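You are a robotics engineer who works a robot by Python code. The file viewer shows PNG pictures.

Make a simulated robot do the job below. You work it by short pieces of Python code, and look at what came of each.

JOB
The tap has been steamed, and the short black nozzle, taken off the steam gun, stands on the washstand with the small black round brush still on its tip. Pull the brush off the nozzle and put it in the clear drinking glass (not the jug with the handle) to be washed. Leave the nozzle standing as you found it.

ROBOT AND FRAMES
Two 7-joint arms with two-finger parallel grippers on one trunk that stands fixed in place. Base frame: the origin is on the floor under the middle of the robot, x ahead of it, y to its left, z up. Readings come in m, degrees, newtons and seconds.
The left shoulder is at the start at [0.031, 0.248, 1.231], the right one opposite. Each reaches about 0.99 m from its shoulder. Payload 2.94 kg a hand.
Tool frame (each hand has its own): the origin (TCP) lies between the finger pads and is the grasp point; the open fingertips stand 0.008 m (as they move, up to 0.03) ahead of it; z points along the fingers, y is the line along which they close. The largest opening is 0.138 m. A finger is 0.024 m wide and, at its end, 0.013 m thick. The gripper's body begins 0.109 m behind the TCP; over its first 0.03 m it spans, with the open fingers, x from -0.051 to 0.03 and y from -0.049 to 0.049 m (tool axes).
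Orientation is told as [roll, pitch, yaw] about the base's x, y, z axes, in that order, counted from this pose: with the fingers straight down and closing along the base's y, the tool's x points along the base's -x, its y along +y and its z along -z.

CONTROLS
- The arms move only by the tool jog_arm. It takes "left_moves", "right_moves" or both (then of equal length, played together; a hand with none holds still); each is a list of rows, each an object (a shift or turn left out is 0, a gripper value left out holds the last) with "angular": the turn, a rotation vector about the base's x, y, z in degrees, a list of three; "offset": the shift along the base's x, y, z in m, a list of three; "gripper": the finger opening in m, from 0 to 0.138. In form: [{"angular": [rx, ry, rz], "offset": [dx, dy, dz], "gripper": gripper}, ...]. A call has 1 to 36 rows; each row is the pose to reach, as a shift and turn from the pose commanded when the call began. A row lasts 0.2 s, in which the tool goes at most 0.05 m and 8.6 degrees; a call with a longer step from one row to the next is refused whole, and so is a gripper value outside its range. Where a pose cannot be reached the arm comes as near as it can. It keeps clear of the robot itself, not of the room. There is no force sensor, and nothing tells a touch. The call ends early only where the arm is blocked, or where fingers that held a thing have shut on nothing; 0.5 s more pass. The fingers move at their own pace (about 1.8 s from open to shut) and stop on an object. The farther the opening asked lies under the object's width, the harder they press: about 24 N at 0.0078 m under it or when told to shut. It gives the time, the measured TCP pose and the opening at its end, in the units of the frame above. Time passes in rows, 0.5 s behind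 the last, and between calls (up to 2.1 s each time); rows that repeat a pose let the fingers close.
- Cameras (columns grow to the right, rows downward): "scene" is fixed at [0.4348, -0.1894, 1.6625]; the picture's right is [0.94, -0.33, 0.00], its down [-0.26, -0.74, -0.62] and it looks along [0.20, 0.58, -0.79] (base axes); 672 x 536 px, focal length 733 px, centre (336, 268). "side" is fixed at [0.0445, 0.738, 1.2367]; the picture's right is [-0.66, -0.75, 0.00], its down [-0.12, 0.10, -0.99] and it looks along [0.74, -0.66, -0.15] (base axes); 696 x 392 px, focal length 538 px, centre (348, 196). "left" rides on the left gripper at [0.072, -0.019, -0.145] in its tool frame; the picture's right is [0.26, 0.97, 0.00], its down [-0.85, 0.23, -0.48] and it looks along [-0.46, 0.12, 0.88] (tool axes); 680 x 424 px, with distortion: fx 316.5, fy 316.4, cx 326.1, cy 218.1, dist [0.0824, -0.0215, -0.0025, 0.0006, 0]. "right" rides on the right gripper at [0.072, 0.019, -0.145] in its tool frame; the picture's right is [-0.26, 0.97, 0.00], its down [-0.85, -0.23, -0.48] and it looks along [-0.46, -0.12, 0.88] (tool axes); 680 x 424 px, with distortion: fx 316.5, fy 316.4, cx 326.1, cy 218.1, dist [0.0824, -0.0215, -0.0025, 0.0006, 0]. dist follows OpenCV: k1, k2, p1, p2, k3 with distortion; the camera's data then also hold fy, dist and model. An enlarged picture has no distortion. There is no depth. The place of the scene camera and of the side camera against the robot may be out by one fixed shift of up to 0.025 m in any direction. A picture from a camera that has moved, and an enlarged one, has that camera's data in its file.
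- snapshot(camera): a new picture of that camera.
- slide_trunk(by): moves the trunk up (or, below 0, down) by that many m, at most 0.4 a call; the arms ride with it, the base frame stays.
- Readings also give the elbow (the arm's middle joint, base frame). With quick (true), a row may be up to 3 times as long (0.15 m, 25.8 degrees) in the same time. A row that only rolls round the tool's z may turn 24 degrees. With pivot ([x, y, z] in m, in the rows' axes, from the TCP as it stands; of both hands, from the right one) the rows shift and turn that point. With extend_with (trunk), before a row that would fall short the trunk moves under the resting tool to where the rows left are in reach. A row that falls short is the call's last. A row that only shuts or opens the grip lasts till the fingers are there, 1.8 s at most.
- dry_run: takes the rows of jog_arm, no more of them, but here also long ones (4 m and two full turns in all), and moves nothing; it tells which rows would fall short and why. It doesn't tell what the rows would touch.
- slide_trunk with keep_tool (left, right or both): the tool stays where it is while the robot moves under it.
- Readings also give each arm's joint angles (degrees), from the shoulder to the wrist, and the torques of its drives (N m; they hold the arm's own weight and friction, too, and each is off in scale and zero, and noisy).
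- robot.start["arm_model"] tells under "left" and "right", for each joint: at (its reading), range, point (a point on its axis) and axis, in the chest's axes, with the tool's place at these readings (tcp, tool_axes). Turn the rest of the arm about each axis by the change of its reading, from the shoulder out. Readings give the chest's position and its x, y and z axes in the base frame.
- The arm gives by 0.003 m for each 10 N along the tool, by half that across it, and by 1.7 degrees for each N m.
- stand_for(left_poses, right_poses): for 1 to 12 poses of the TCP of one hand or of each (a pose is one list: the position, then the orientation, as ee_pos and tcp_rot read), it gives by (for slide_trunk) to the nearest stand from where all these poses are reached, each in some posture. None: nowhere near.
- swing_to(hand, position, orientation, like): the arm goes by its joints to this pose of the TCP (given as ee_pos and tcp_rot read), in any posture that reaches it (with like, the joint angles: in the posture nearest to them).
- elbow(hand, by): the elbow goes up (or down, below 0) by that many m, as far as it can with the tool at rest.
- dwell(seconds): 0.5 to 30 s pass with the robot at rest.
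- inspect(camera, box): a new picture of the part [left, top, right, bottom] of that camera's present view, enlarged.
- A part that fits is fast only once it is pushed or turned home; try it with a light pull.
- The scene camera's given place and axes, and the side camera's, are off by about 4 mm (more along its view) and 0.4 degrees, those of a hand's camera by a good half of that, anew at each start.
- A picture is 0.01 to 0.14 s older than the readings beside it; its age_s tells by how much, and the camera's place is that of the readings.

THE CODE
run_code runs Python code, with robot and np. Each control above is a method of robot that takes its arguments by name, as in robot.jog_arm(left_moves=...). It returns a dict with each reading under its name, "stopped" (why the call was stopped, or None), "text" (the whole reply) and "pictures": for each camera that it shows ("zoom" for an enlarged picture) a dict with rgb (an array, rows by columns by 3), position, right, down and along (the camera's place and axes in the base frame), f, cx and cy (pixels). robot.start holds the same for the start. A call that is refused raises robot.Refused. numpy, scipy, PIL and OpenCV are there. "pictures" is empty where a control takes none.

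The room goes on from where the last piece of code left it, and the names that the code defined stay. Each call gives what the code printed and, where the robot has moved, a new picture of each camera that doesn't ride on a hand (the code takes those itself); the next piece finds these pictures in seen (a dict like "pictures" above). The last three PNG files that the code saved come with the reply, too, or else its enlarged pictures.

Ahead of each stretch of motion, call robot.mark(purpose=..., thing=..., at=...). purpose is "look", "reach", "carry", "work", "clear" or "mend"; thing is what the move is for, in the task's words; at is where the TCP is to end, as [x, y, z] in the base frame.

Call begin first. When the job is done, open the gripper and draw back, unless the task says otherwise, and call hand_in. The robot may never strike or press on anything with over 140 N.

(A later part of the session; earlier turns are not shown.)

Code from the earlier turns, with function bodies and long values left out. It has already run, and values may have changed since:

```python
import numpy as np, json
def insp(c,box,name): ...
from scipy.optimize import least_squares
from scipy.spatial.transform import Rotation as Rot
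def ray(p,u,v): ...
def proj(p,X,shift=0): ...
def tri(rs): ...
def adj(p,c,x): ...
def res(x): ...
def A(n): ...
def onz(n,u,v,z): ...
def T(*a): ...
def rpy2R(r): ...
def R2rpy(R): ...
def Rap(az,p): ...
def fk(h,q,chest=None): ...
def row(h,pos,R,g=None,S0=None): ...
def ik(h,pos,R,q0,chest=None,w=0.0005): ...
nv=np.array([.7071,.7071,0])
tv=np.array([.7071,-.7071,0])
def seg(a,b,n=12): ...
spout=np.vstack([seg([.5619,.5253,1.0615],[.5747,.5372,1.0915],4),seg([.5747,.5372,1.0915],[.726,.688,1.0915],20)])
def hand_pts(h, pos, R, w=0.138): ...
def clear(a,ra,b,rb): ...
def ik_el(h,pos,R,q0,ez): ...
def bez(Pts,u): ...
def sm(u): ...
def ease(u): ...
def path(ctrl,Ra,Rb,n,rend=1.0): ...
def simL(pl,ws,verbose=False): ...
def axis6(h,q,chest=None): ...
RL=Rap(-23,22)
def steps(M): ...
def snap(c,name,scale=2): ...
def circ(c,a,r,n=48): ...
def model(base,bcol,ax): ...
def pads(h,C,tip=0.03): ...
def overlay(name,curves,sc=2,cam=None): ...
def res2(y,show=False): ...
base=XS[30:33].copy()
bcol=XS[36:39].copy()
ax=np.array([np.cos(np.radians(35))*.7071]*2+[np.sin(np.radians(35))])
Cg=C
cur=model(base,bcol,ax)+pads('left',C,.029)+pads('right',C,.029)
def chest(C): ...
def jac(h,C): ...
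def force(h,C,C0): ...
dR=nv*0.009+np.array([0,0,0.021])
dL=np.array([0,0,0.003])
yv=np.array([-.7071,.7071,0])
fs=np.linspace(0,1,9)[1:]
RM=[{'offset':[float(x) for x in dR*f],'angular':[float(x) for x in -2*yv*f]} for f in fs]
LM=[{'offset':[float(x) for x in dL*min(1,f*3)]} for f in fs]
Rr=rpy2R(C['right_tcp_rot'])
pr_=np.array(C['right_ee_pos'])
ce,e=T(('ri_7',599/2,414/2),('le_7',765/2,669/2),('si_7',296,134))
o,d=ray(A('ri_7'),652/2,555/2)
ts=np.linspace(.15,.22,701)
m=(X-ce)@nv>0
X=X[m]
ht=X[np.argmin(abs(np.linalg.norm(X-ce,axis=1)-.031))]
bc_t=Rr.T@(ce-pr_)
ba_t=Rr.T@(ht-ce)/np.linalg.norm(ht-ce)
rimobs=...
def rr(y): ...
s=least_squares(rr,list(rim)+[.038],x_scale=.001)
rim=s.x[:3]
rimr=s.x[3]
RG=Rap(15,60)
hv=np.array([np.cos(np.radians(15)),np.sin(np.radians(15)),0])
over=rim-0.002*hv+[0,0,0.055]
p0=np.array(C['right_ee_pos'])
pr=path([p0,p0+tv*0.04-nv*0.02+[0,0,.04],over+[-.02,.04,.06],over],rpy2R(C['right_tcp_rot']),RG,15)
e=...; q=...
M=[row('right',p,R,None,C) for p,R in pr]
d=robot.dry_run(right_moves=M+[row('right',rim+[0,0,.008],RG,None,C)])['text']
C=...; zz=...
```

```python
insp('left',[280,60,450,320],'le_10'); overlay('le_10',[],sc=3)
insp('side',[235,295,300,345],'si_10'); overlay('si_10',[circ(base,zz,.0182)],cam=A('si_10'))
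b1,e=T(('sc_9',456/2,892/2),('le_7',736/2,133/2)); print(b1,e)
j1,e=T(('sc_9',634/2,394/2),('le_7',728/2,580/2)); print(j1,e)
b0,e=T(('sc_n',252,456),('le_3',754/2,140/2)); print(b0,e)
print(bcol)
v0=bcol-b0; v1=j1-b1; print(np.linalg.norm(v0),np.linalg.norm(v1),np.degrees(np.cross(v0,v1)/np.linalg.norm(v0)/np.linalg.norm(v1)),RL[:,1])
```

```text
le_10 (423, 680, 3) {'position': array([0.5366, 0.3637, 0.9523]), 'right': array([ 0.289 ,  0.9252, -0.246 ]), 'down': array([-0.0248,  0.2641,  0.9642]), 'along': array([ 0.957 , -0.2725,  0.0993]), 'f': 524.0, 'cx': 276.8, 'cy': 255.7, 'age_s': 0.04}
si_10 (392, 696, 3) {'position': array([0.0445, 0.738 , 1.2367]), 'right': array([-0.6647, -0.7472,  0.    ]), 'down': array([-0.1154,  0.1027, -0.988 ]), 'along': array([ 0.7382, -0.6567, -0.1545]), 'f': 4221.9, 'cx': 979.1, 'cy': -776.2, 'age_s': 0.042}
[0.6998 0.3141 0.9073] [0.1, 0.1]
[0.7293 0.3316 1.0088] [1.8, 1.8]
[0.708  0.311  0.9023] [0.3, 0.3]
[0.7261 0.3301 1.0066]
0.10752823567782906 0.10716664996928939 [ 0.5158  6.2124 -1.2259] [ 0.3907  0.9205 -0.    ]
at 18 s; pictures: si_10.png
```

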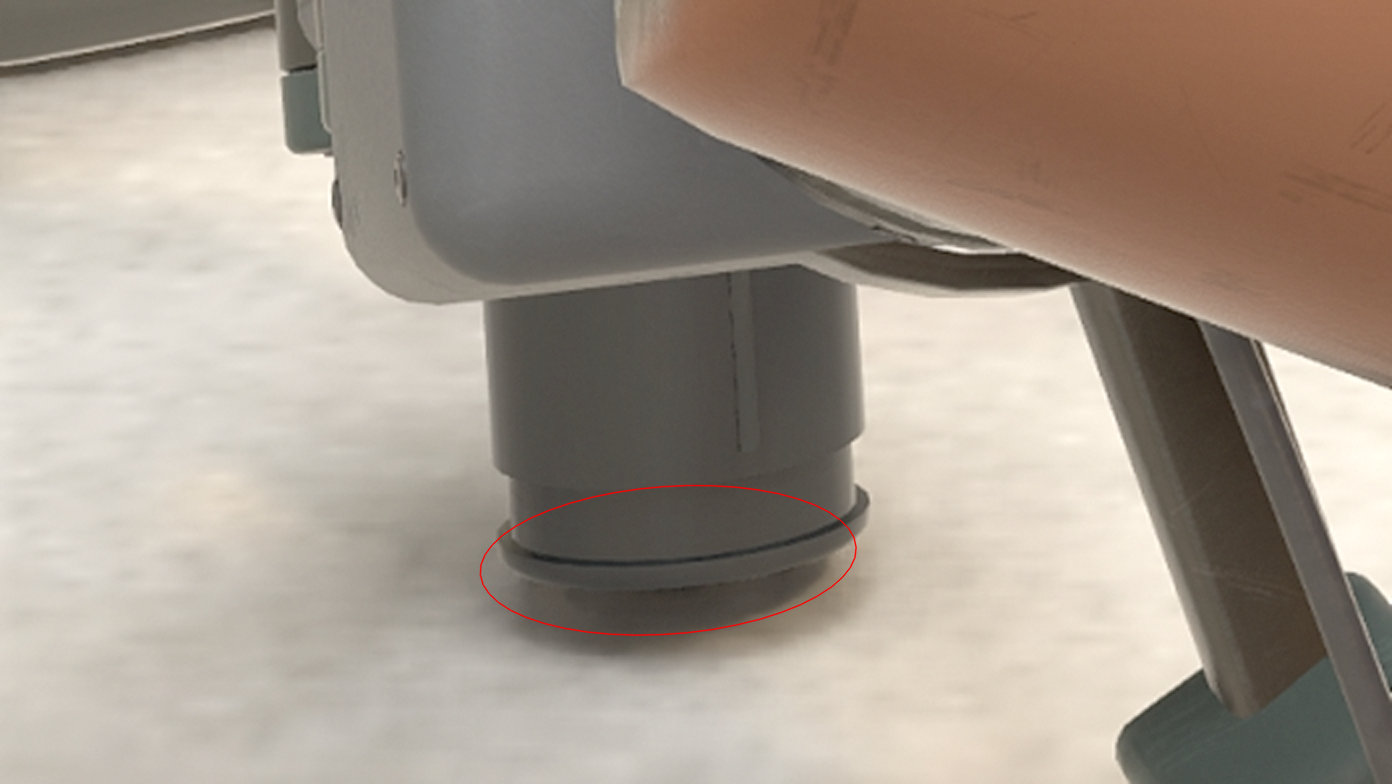

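```python
inG=rim-0.0015*hv+[0,0,0.012]
pr=path([C['right_ee_pos'],inG],rpy2R(C['right_tcp_rot']),rpy2R(C['right_tcp_rot']),5)
robot.mark(purpose="carry",thing="the brush, into the clear drinking glass",at=[float(x) for x in inG])
C=robot.jog_arm(right_moves=[row('right',p,R,None,C) for p,R in pr]); print(C['stopped'],C['right_ee_pos'],inG)
Rl=rpy2R(C['left_tcp_rot']); dRot=Rot.from_rotvec(-np.radians(6)*Rl[:,1]).as_matrix()
setL=b0+dRot@(np.array(C['left_ee_pos'])-b1)-[0,0,.0002]
pl=path([C['left_ee_pos'],setL],Rl,dRot@Rl,5,0.8)
robot.mark(purpose="carry",thing="the nozzle, upright on its spot on the washstand",at=[float(x) for x in setL])
C=robot.jog_arm(left_moves=[row('left',p,R,None,C) for p,R in pl]); print(C['text'],setL)
insp('right',[220,100,440,300],'ri_11'); overlay('ri_11',[])
insp('scene',[360,160,520,305],'sc_11'); overlay('sc_11',cur[:4],cam=A('sc_11'))
insp('side',[235,295,300,345],'si_11'); overlay('si_11',[circ(base,zz,.0182)],cam=A('si_11'))
```

```text
None [0.8331, 0.0428, 1.0026] [0.8333 0.0422 1.0028]
time: 20.9
left_ee_pos: [0.6975, 0.3162, 0.9585]
left_tcp_rot: [-0.8, -74.1, -22.5]
left_width: 0.0348
left_joint angles: [13.3, 50.8, -21.2, 109.6, 27.8, -22.9, 24.2]
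left_joint torques: [9.45, 15.58, 5.61, 5.11, -1.23, 1.89, 0.13]
left_elbow: [0.1344, 0.5279, 0.9943]
right_ee_pos: [0.8328, 0.0429, 1.0028]
right_tcp_rot: [-0.2, -30.2, 15.5]
right_width: 0.0271
right_joint angles: [93.2, 18.0, -76.3, 33.2, -97.6, 59.6, -159.1]
right_joint torques: [27.28, 6.56, 5.17, 1.14, 0.94, -0.97, -0.09]
right_elbow: [0.4363, -0.2096, 1.246]
left joints allow a turn about the tool's z of: [340.0, -220.0]
trunk travel left (down, up): [-0.4, 0.334]
chest position: [0.0208, 0.0005, 1.229]
chest axes: [[0.9984, 0.0, -0.0568], [0.0, 1.0, -0.0003], [0.0568, 0.0003, 0.9984]] [0.6959 0.3178 0.9583]
ri_11 (423, 680, 3) {'position': array([0.697 , 0.0259, 1.0939]), 'right': array([-0.039 ,  0.9909,  0.1286]), 'down': array([ 0.5381, -0.0877,  0.8383]), 'along': array([ 0.842 ,  0.1019, -0.5299]), 'f': 675.9, 'cx': 332.0, 'cy': 248.9, 'age_s': 0.039}
sc_11 (536, 672, 3) {'position': array([ 0.4348, -0.1894,  1.6625]), 'right': array([ 0.9434, -0.3317,  0.    ]), 'down': array([-0.2611, -0.7425, -0.6169]), 'along': array([ 0.2047,  0.582 , -0.787 ]), 'f': 2708.2, 'cx': -48.4, 'cy': 399.2, 'age_s': 0.026}
si_11 (392, 696, 3) {'position': array([0.0445, 0.738 , 1.2367]), 'right': array([-0.6647, -0.7472,  0.    ]), 'down': array([-0.1154,  0.1027, -0.988 ]), 'along': array([ 0.7382, -0.6567, -0.1545]), 'f': 4221.9, 'cx': 979.1, 'cy': -776.2, 'age_s': 0.03}
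at 21 s; pictures: scene, side, ri_11.png, sc_11.png, si_11.png
```

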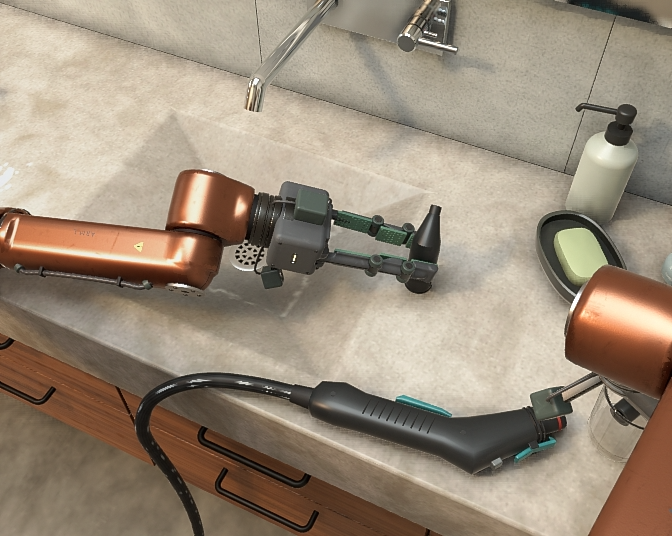

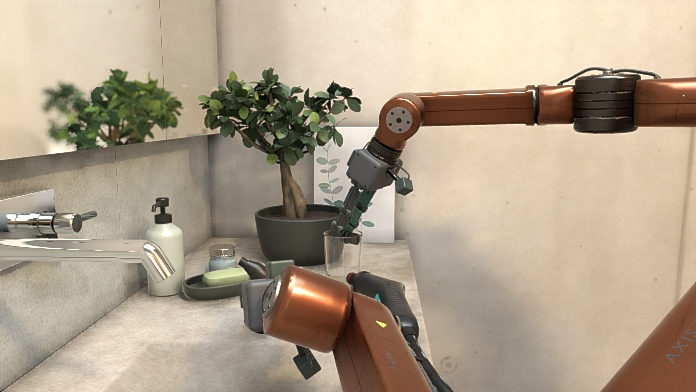

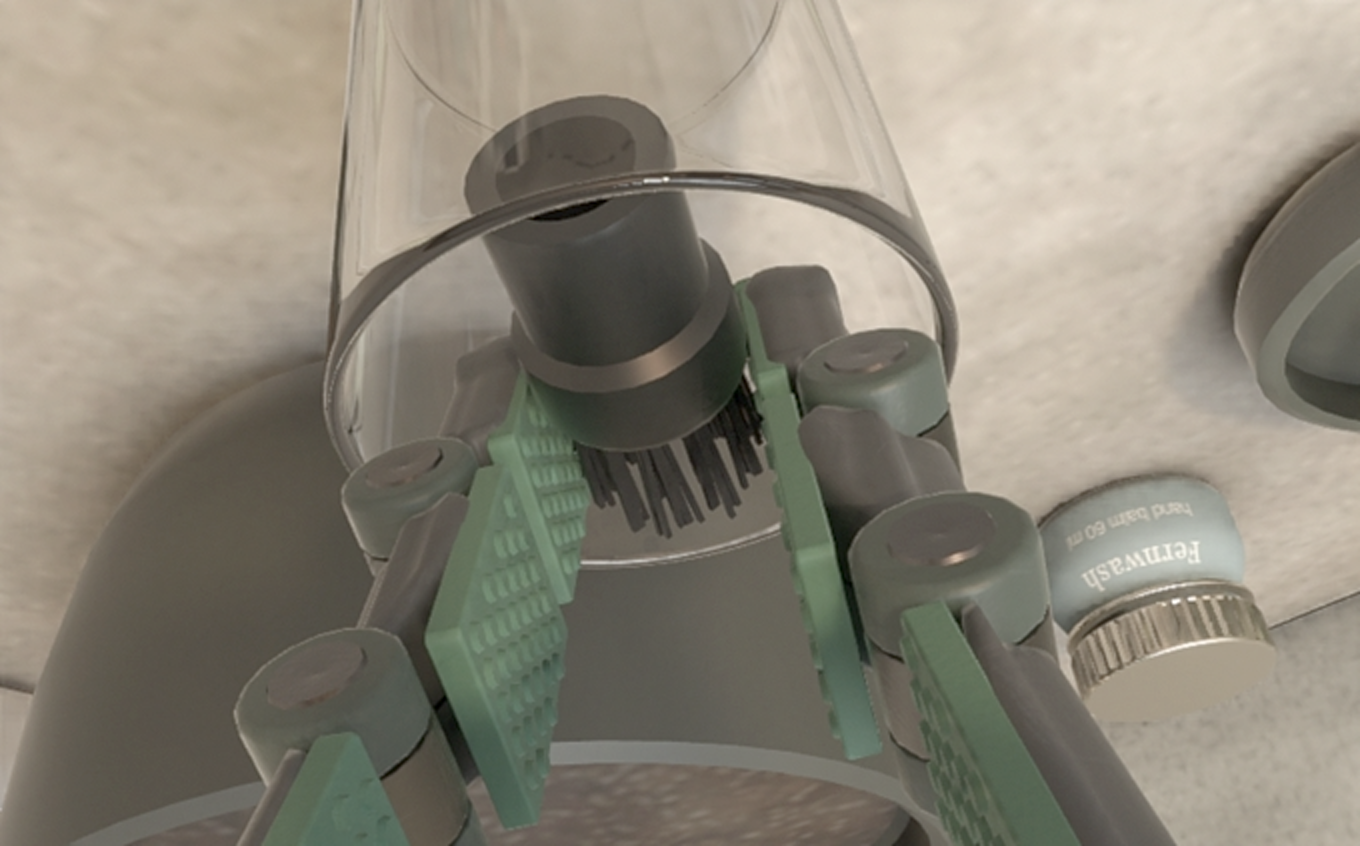

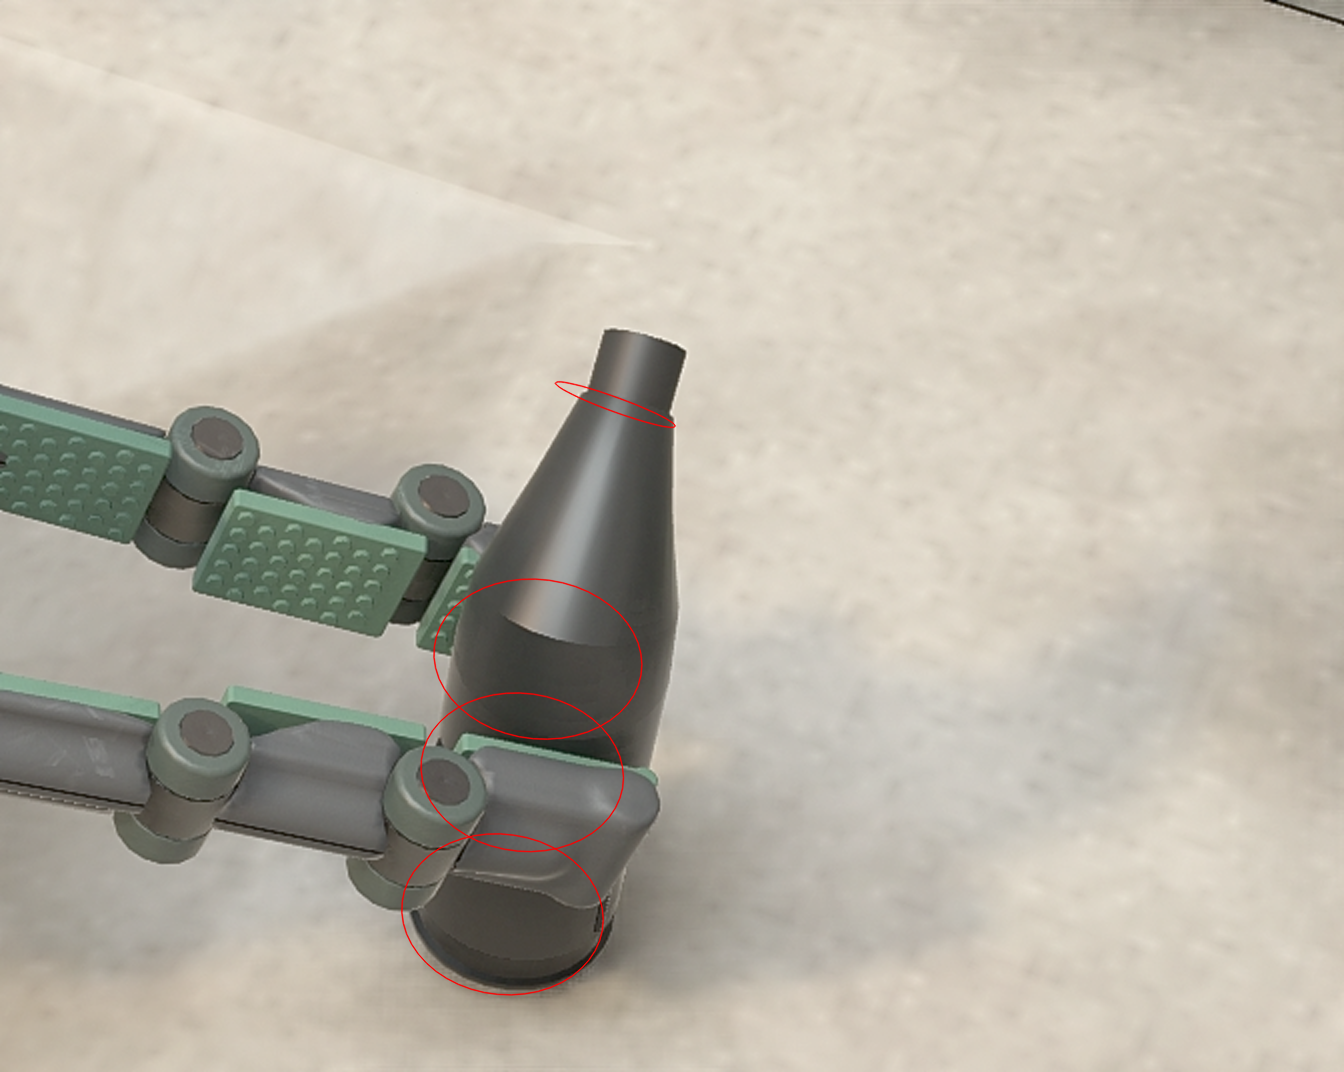

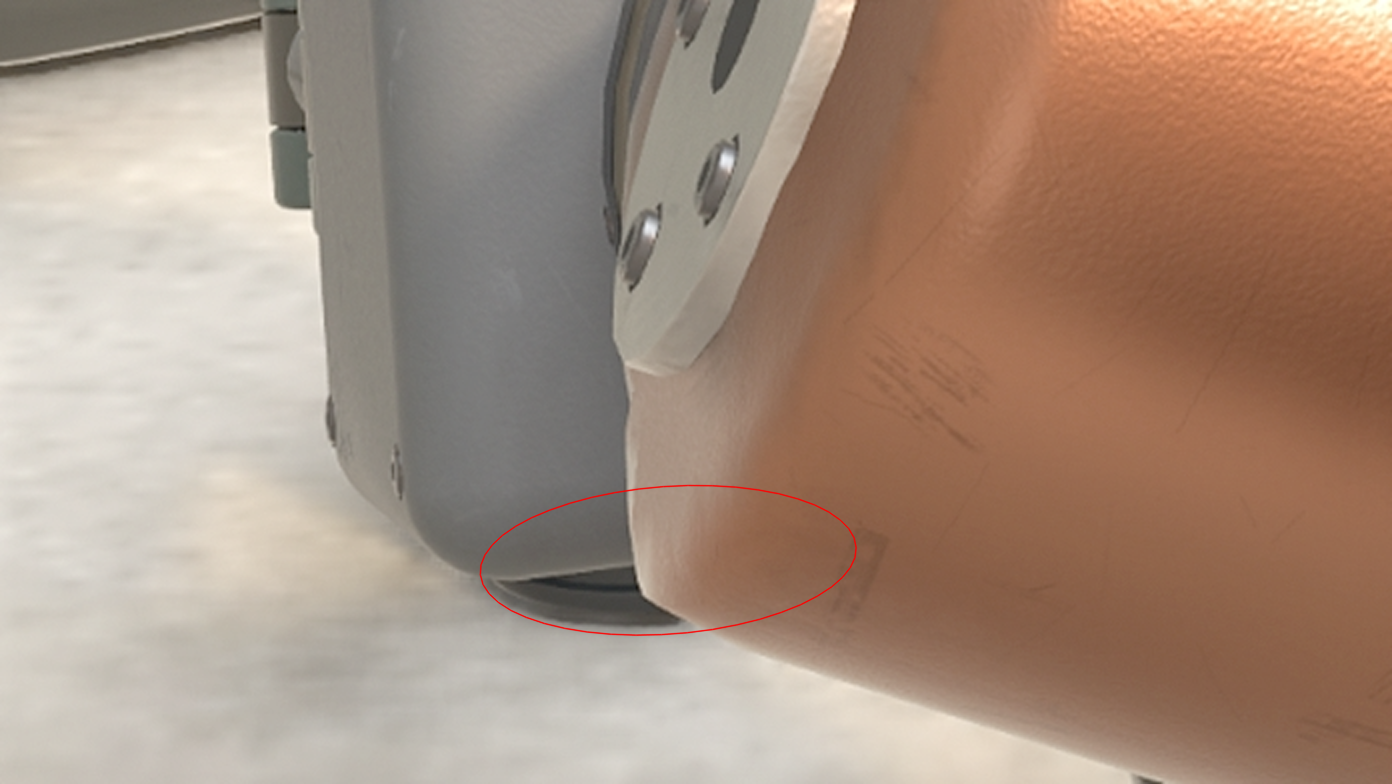

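```python
robot.mark(purpose="clear",thing="the brush in the glass and the standing nozzle",at=[0.72,0.01,1.13])
C=robot.jog_arm(left_moves=[{'gripper':0.040},{'gripper':0.058}],right_moves=[{'gripper':0.0315},{'gripper':0.0315}]); print(C['text'])
insp('right',[220,20,440,300],'ri_12')
insp('side',[300,200,400,290],'si_12')
insp('left',[200,40,460,400],'le_12')
```

```text
time: 22.1
left_ee_pos: [0.6965, 0.3159, 0.9591]
left_tcp_rot: [-1.0, -74.4, -22.2]
left_width: 0.0579
left_joint angles: [13.2, 50.7, -21.2, 109.6, 27.8, -22.8, 24.2]
left_joint torques: [9.97, 16.72, 5.83, 5.18, -1.15, 2.28, 0.06]
left_elbow: [0.1347, 0.5248, 0.9939]
right_ee_pos: [0.8323, 0.0411, 1.0025]
right_tcp_rot: [-0.2, -30.2, 15.5]
right_width: 0.0317
right_joint angles: [93.1, 18.0, -76.3, 33.2, -97.6, 59.6, -159.1]
right_joint torques: [26.12, 6.2, 5.11, 1.48, 0.91, -1.43, 0.1]
right_elbow: [0.4377, -0.2093, 1.2479]
left joints allow a turn about the tool's z of: [340.0, -220.0]
right joints allow a turn about the tool's z of: [330.0, -10.0]
trunk travel left (down, up): [-0.4, 0.334]
chest position: [0.0208, 0.0005, 1.229]
chest axes: [[0.9984, 0.0, -0.0568], [0.0, 1.0, -0.0003], [0.0568, 0.0003, 0.9984]]
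ri_12 (423, 680, 3) {'position': array([0.697 , 0.026 , 1.0937]), 'right': array([-0.0378,  0.991 ,  0.1286]), 'down': array([ 0.5379, -0.0882,  0.8383]), 'along': array([ 0.8422,  0.1009, -0.5297]), 'f': 489.6, 'cx': 334.2, 'cy': 297.0, 'age_s': 0.034}
si_12 (392, 696, 3) {'position': array([0.0445, 0.738 , 1.2367]), 'right': array([-0.6647, -0.7472,  0.    ]), 'down': array([-0.1154,  0.1027, -0.988 ]), 'along': array([ 0.7382, -0.6567, -0.1545]), 'f': 2345.5, 'cx': 339.3, 'cy': -17.4, 'age_s': 0.024}
le_12 (423, 680, 3) {'position': array([0.5432, 0.362 , 0.9297]), 'right': array([ 0.3151,  0.9137, -0.2567]), 'down': array([-0.1175,  0.306 ,  0.9447]), 'along': array([ 0.9418, -0.2675,  0.2038]), 'f': 380.7, 'cx': 335.5, 'cy': 208.6, 'age_s': 0.022}
at 22 s; pictures: scene, side, ri_12.png, si_12.png, le_12.png
```

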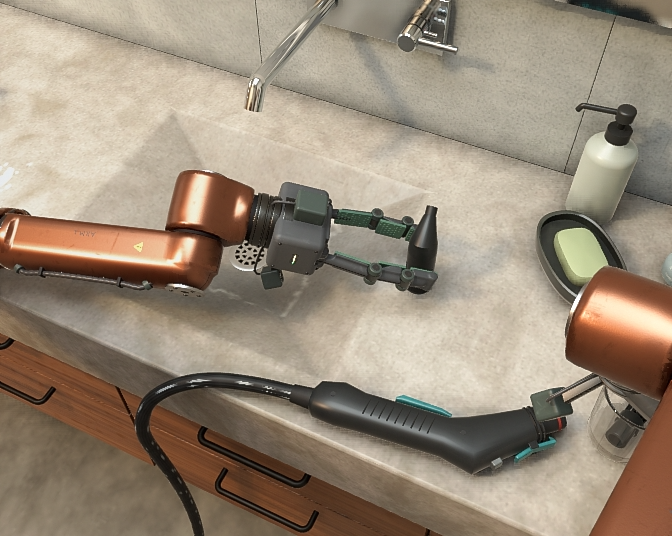

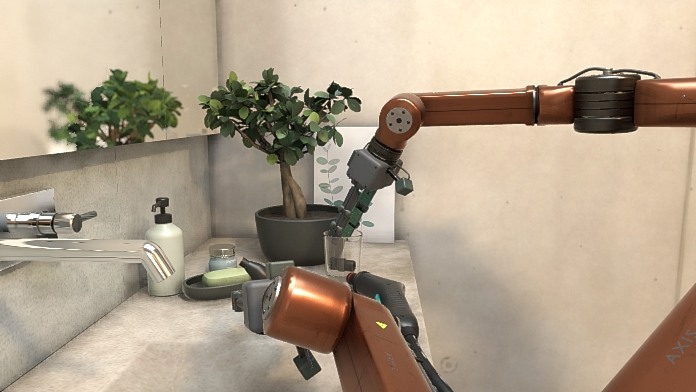

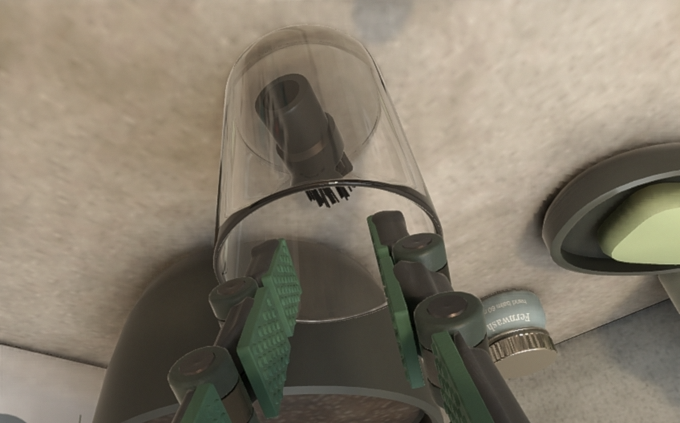

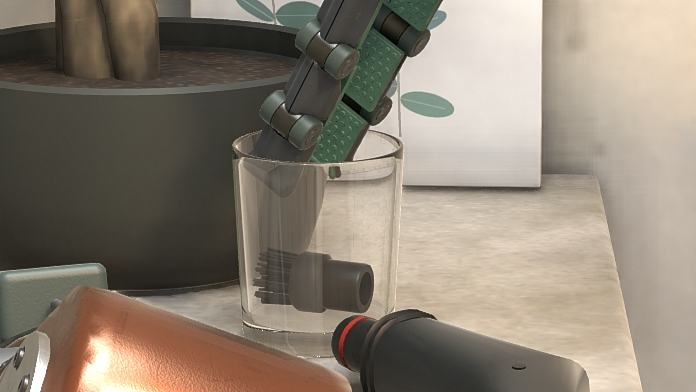

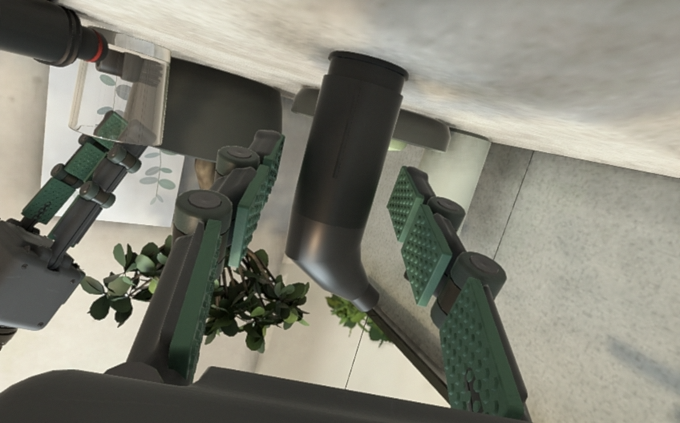

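```python
Rl=rpy2R(C['left_tcp_rot']); pL=np.array(C['left_ee_pos']); Rr=rpy2R(C['right_tcp_rot']); pR=np.array(C['right_ee_pos'])
n=9
pl=path([pL,pL-0.09*Rl[:,2],pL-0.135*Rl[:,2]+[0,0,.025]-0.015*nv],Rl,Rl,n)
pr=path([pR,pR+[0,0,.08]-0.02*hv,pR+[0,0,.135]-0.10*hv],Rr,Rr,n)
wl=[.058,.058,.062,.068,.075,.082,.09,.09,.09]; wr=[None]*4+[.04,.055,.07,.085,.09]
q=np.array(C['left_joint angles'])
for (p,R),w in zip(pl,wl):
    q,e,_,pts=ik('left',p,R,q,chest(C)); a,ra=hand_pts('left',p,R,w); print(p,q.round(0),round(clear(a,ra,spout,.013),3),pts[3].round(2))
print([p.round(3) for p,_ in pr])
LM=[row('left',p,R,w,C) for (p,R),w in zip(pl,wl)]; RM=[row('right',p,R,w,C) for (p,R),w in zip(pr,wr)]
d=robot.dry_run(left_moves=LM,right_moves=RM)['text']; print(d)
if d.startswith('every'):
    robot.mark(purpose="clear",thing="the glass with the brush, and the nozzle",at=[float(x) for x in pr[-1][0]])
    C=robot.jog_arm(left_moves=LM,right_moves=RM); print(C['text'])
insp('scene',[360,160,520,305],'sc_13'); overlay('sc_13',cur[:4],cam=A('sc_13'),sc=1)
insp('side',[300,215,420,300],'si_13')
snap('left','le_13')
```

```text
[0.6851 0.3207 0.9627] [ 11.  52. -20. 112.  28. -23.  25.] 0.077 [0.12 0.53 0.99]
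[0.6696 0.327  0.9679] [  9.  53. -18. 114.  28. -23.  25.] 0.079 [0.11 0.54 1.  ]
[0.6519 0.3337 0.9746] [  6.  55. -17. 117.  28. -23.  26.] 0.079 [0.09 0.55 1.  ]
[0.6333 0.3402 0.9823] [  2.  56. -14. 120.  28. -23.  27.] 0.08 [0.07 0.56 1.01]
[0.6153 0.3459 0.9908] [ -1.  58. -12. 123.  28. -23.  28.] 0.081 [0.05 0.56 1.02]
[0.5989 0.3503 0.9995] [ -4.  59. -10. 126.  28. -23.  28.] 0.083 [0.04 0.57 1.03]
[0.5849 0.3535 1.0079] [ -7.  60.  -8. 128.  28. -23.  29.] 0.08 [0.03 0.57 1.04]
[0.5739 0.3555 1.0151] [ -9.  61.  -6. 130.  29. -23.  30.] 0.077 [0.01 0.58 1.05]
[0.5664 0.3566 1.0204] [-11.  62.  -4. 131.  29. -23.  30.] 0.076 [0.01 0.58 1.05]
[array([0.829, 0.04 , 1.014]), array([0.824, 0.039, 1.03 ]), array([0.816, 0.037, 1.048]), array([0.805, 0.034, 1.067]), array([0.792, 0.03 , 1.085]), array([0.776, 0.026, 1.103]), array([0.761, 0.022, 1.118]), array([0.747, 0.018, 1.129]), array([0.736, 0.015, 1.138])]
every row is in reach
time: 24.4
left_ee_pos: [0.5671, 0.3585, 1.0191]
left_tcp_rot: [0.6, -74.3, -23.6]
left_width: 0.0898
left_joint angles: [-10.8, 61.9, -4.4, 130.8, 28.2, -22.6, 30.2]
left_joint torques: [4.23, 17.47, 5.67, 4.48, -1.21, 2.18, 0.07]
left_elbow: [0.0051, 0.5797, 1.0539]
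right_ee_pos: [0.7363, 0.0163, 1.1361]
right_tcp_rot: [-0.2, -29.9, 15.4]
right_width: 0.0903
right_joint angles: [100.8, 36.4, -73.7, 66.8, -97.8, 72.9, -141.6]
right_joint torques: [23.93, 7.25, 9.41, -0.77, 0.6, -1.16, -0.07]
right_elbow: [0.4223, -0.308, 1.3331]
left joints allow a turn about the tool's z of: [340.0, -230.0]
right joints allow a turn about the tool's z of: [320.0, -30.0]
trunk travel left (down, up): [-0.4, 0.334]
chest position: [0.0214, 0.0005, 1.2291]
chest axes: [[0.9984, 0.0, -0.0564], [0.0, 1.0, -0.0003], [0.0564, 0.0003, 0.9984]]
sc_13 (536, 672, 3) {'position': array([ 0.4348, -0.1894,  1.6625]), 'right': array([ 0.9434, -0.3317,  0.    ]), 'down': array([-0.2611, -0.7425, -0.6169]), 'along': array([ 0.2047,  0.582 , -0.787 ]), 'f': 2708.2, 'cx': -48.4, 'cy': 399.2, 'age_s': 0.027}
si_13 (392, 696, 3) {'position': array([0.0445, 0.738 , 1.2367]), 'right': array([-0.6647, -0.7472,  0.    ]), 'down': array([-0.1154,  0.1027, -0.988 ]), 'along': array([ 0.7382, -0.6567, -0.1545]), 'f': 2483.5, 'cx': 292.7, 'cy': -87.6, 'age_s': 0.03}
at 24 s; pictures: scene, side, sc_13.png, si_13.png, le_13.png
```

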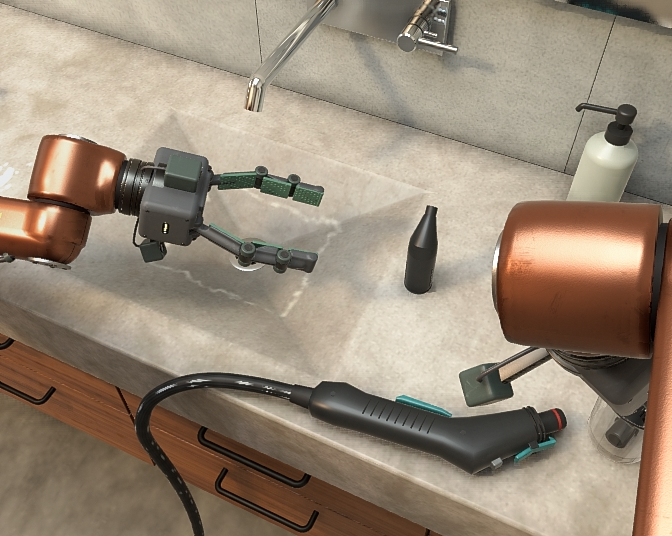

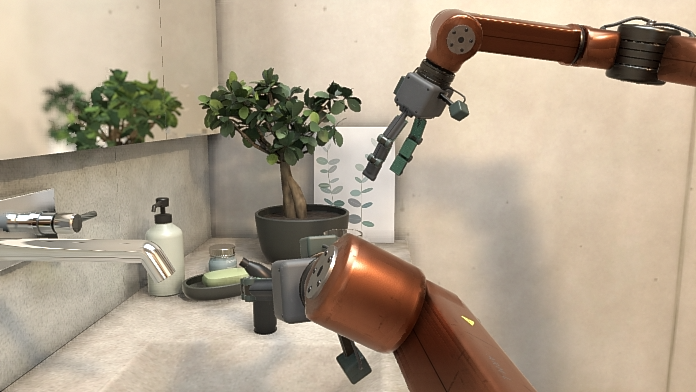

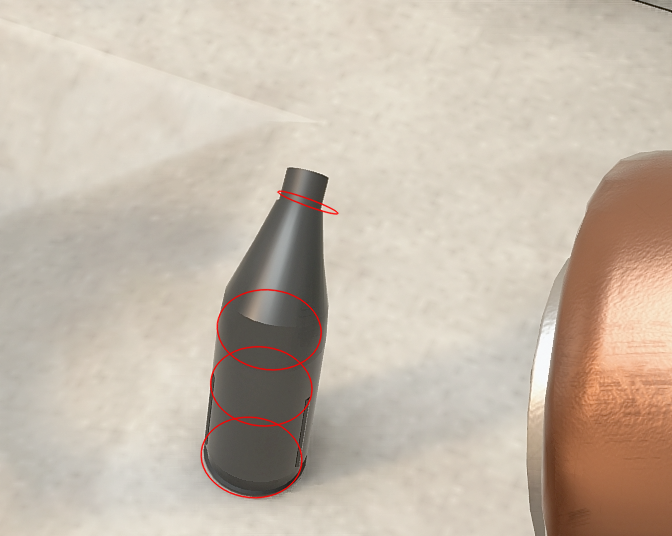

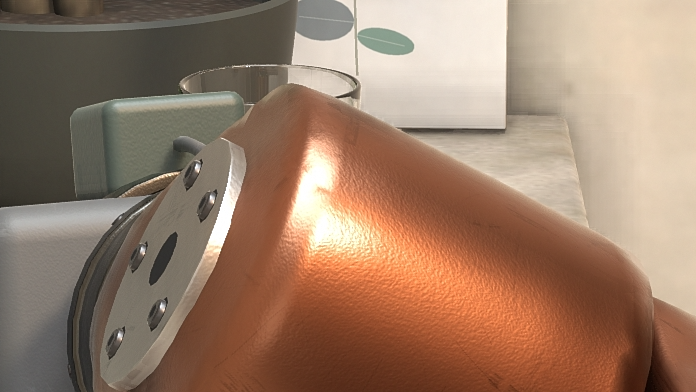

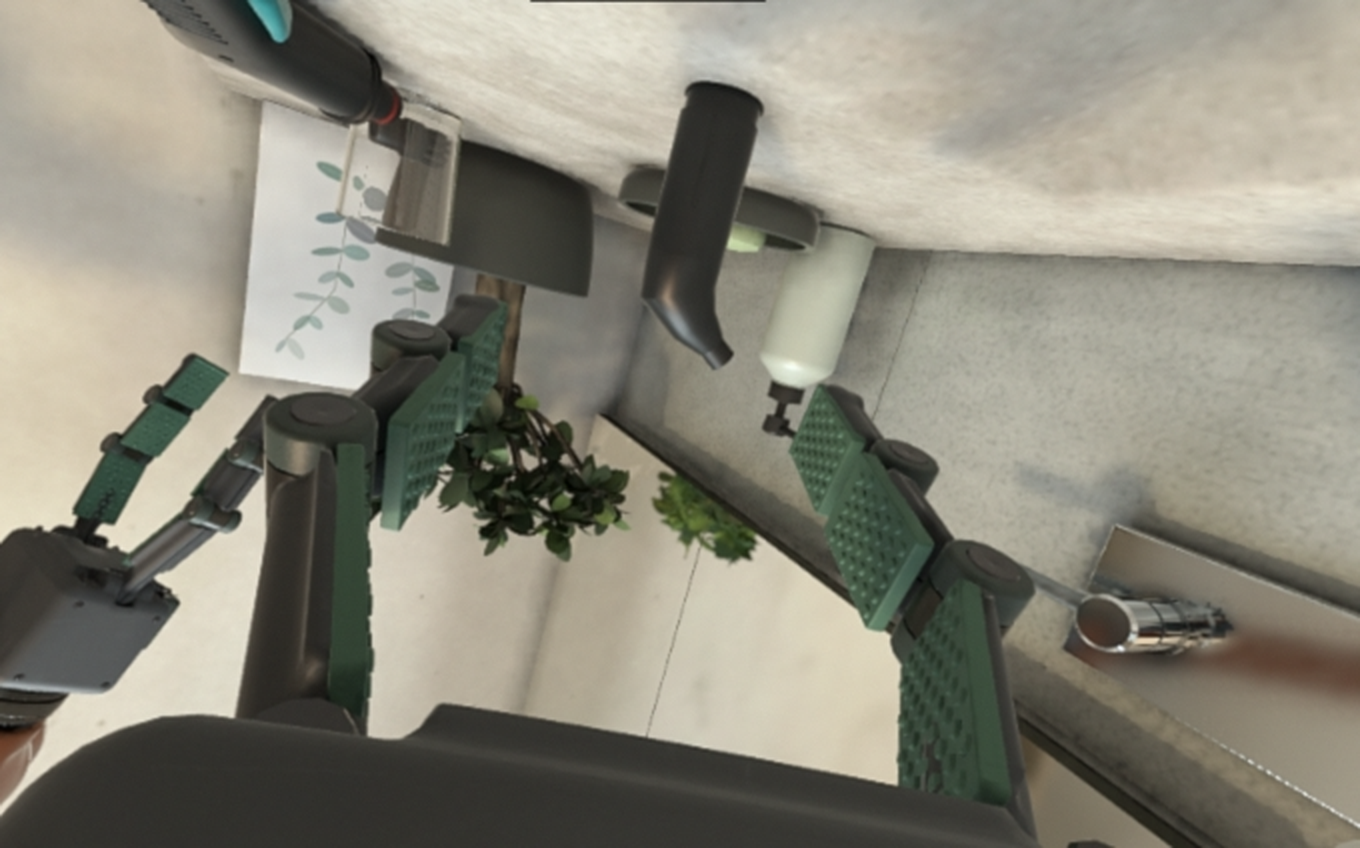

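Request:
hand_in()

```text
Handed in.
```

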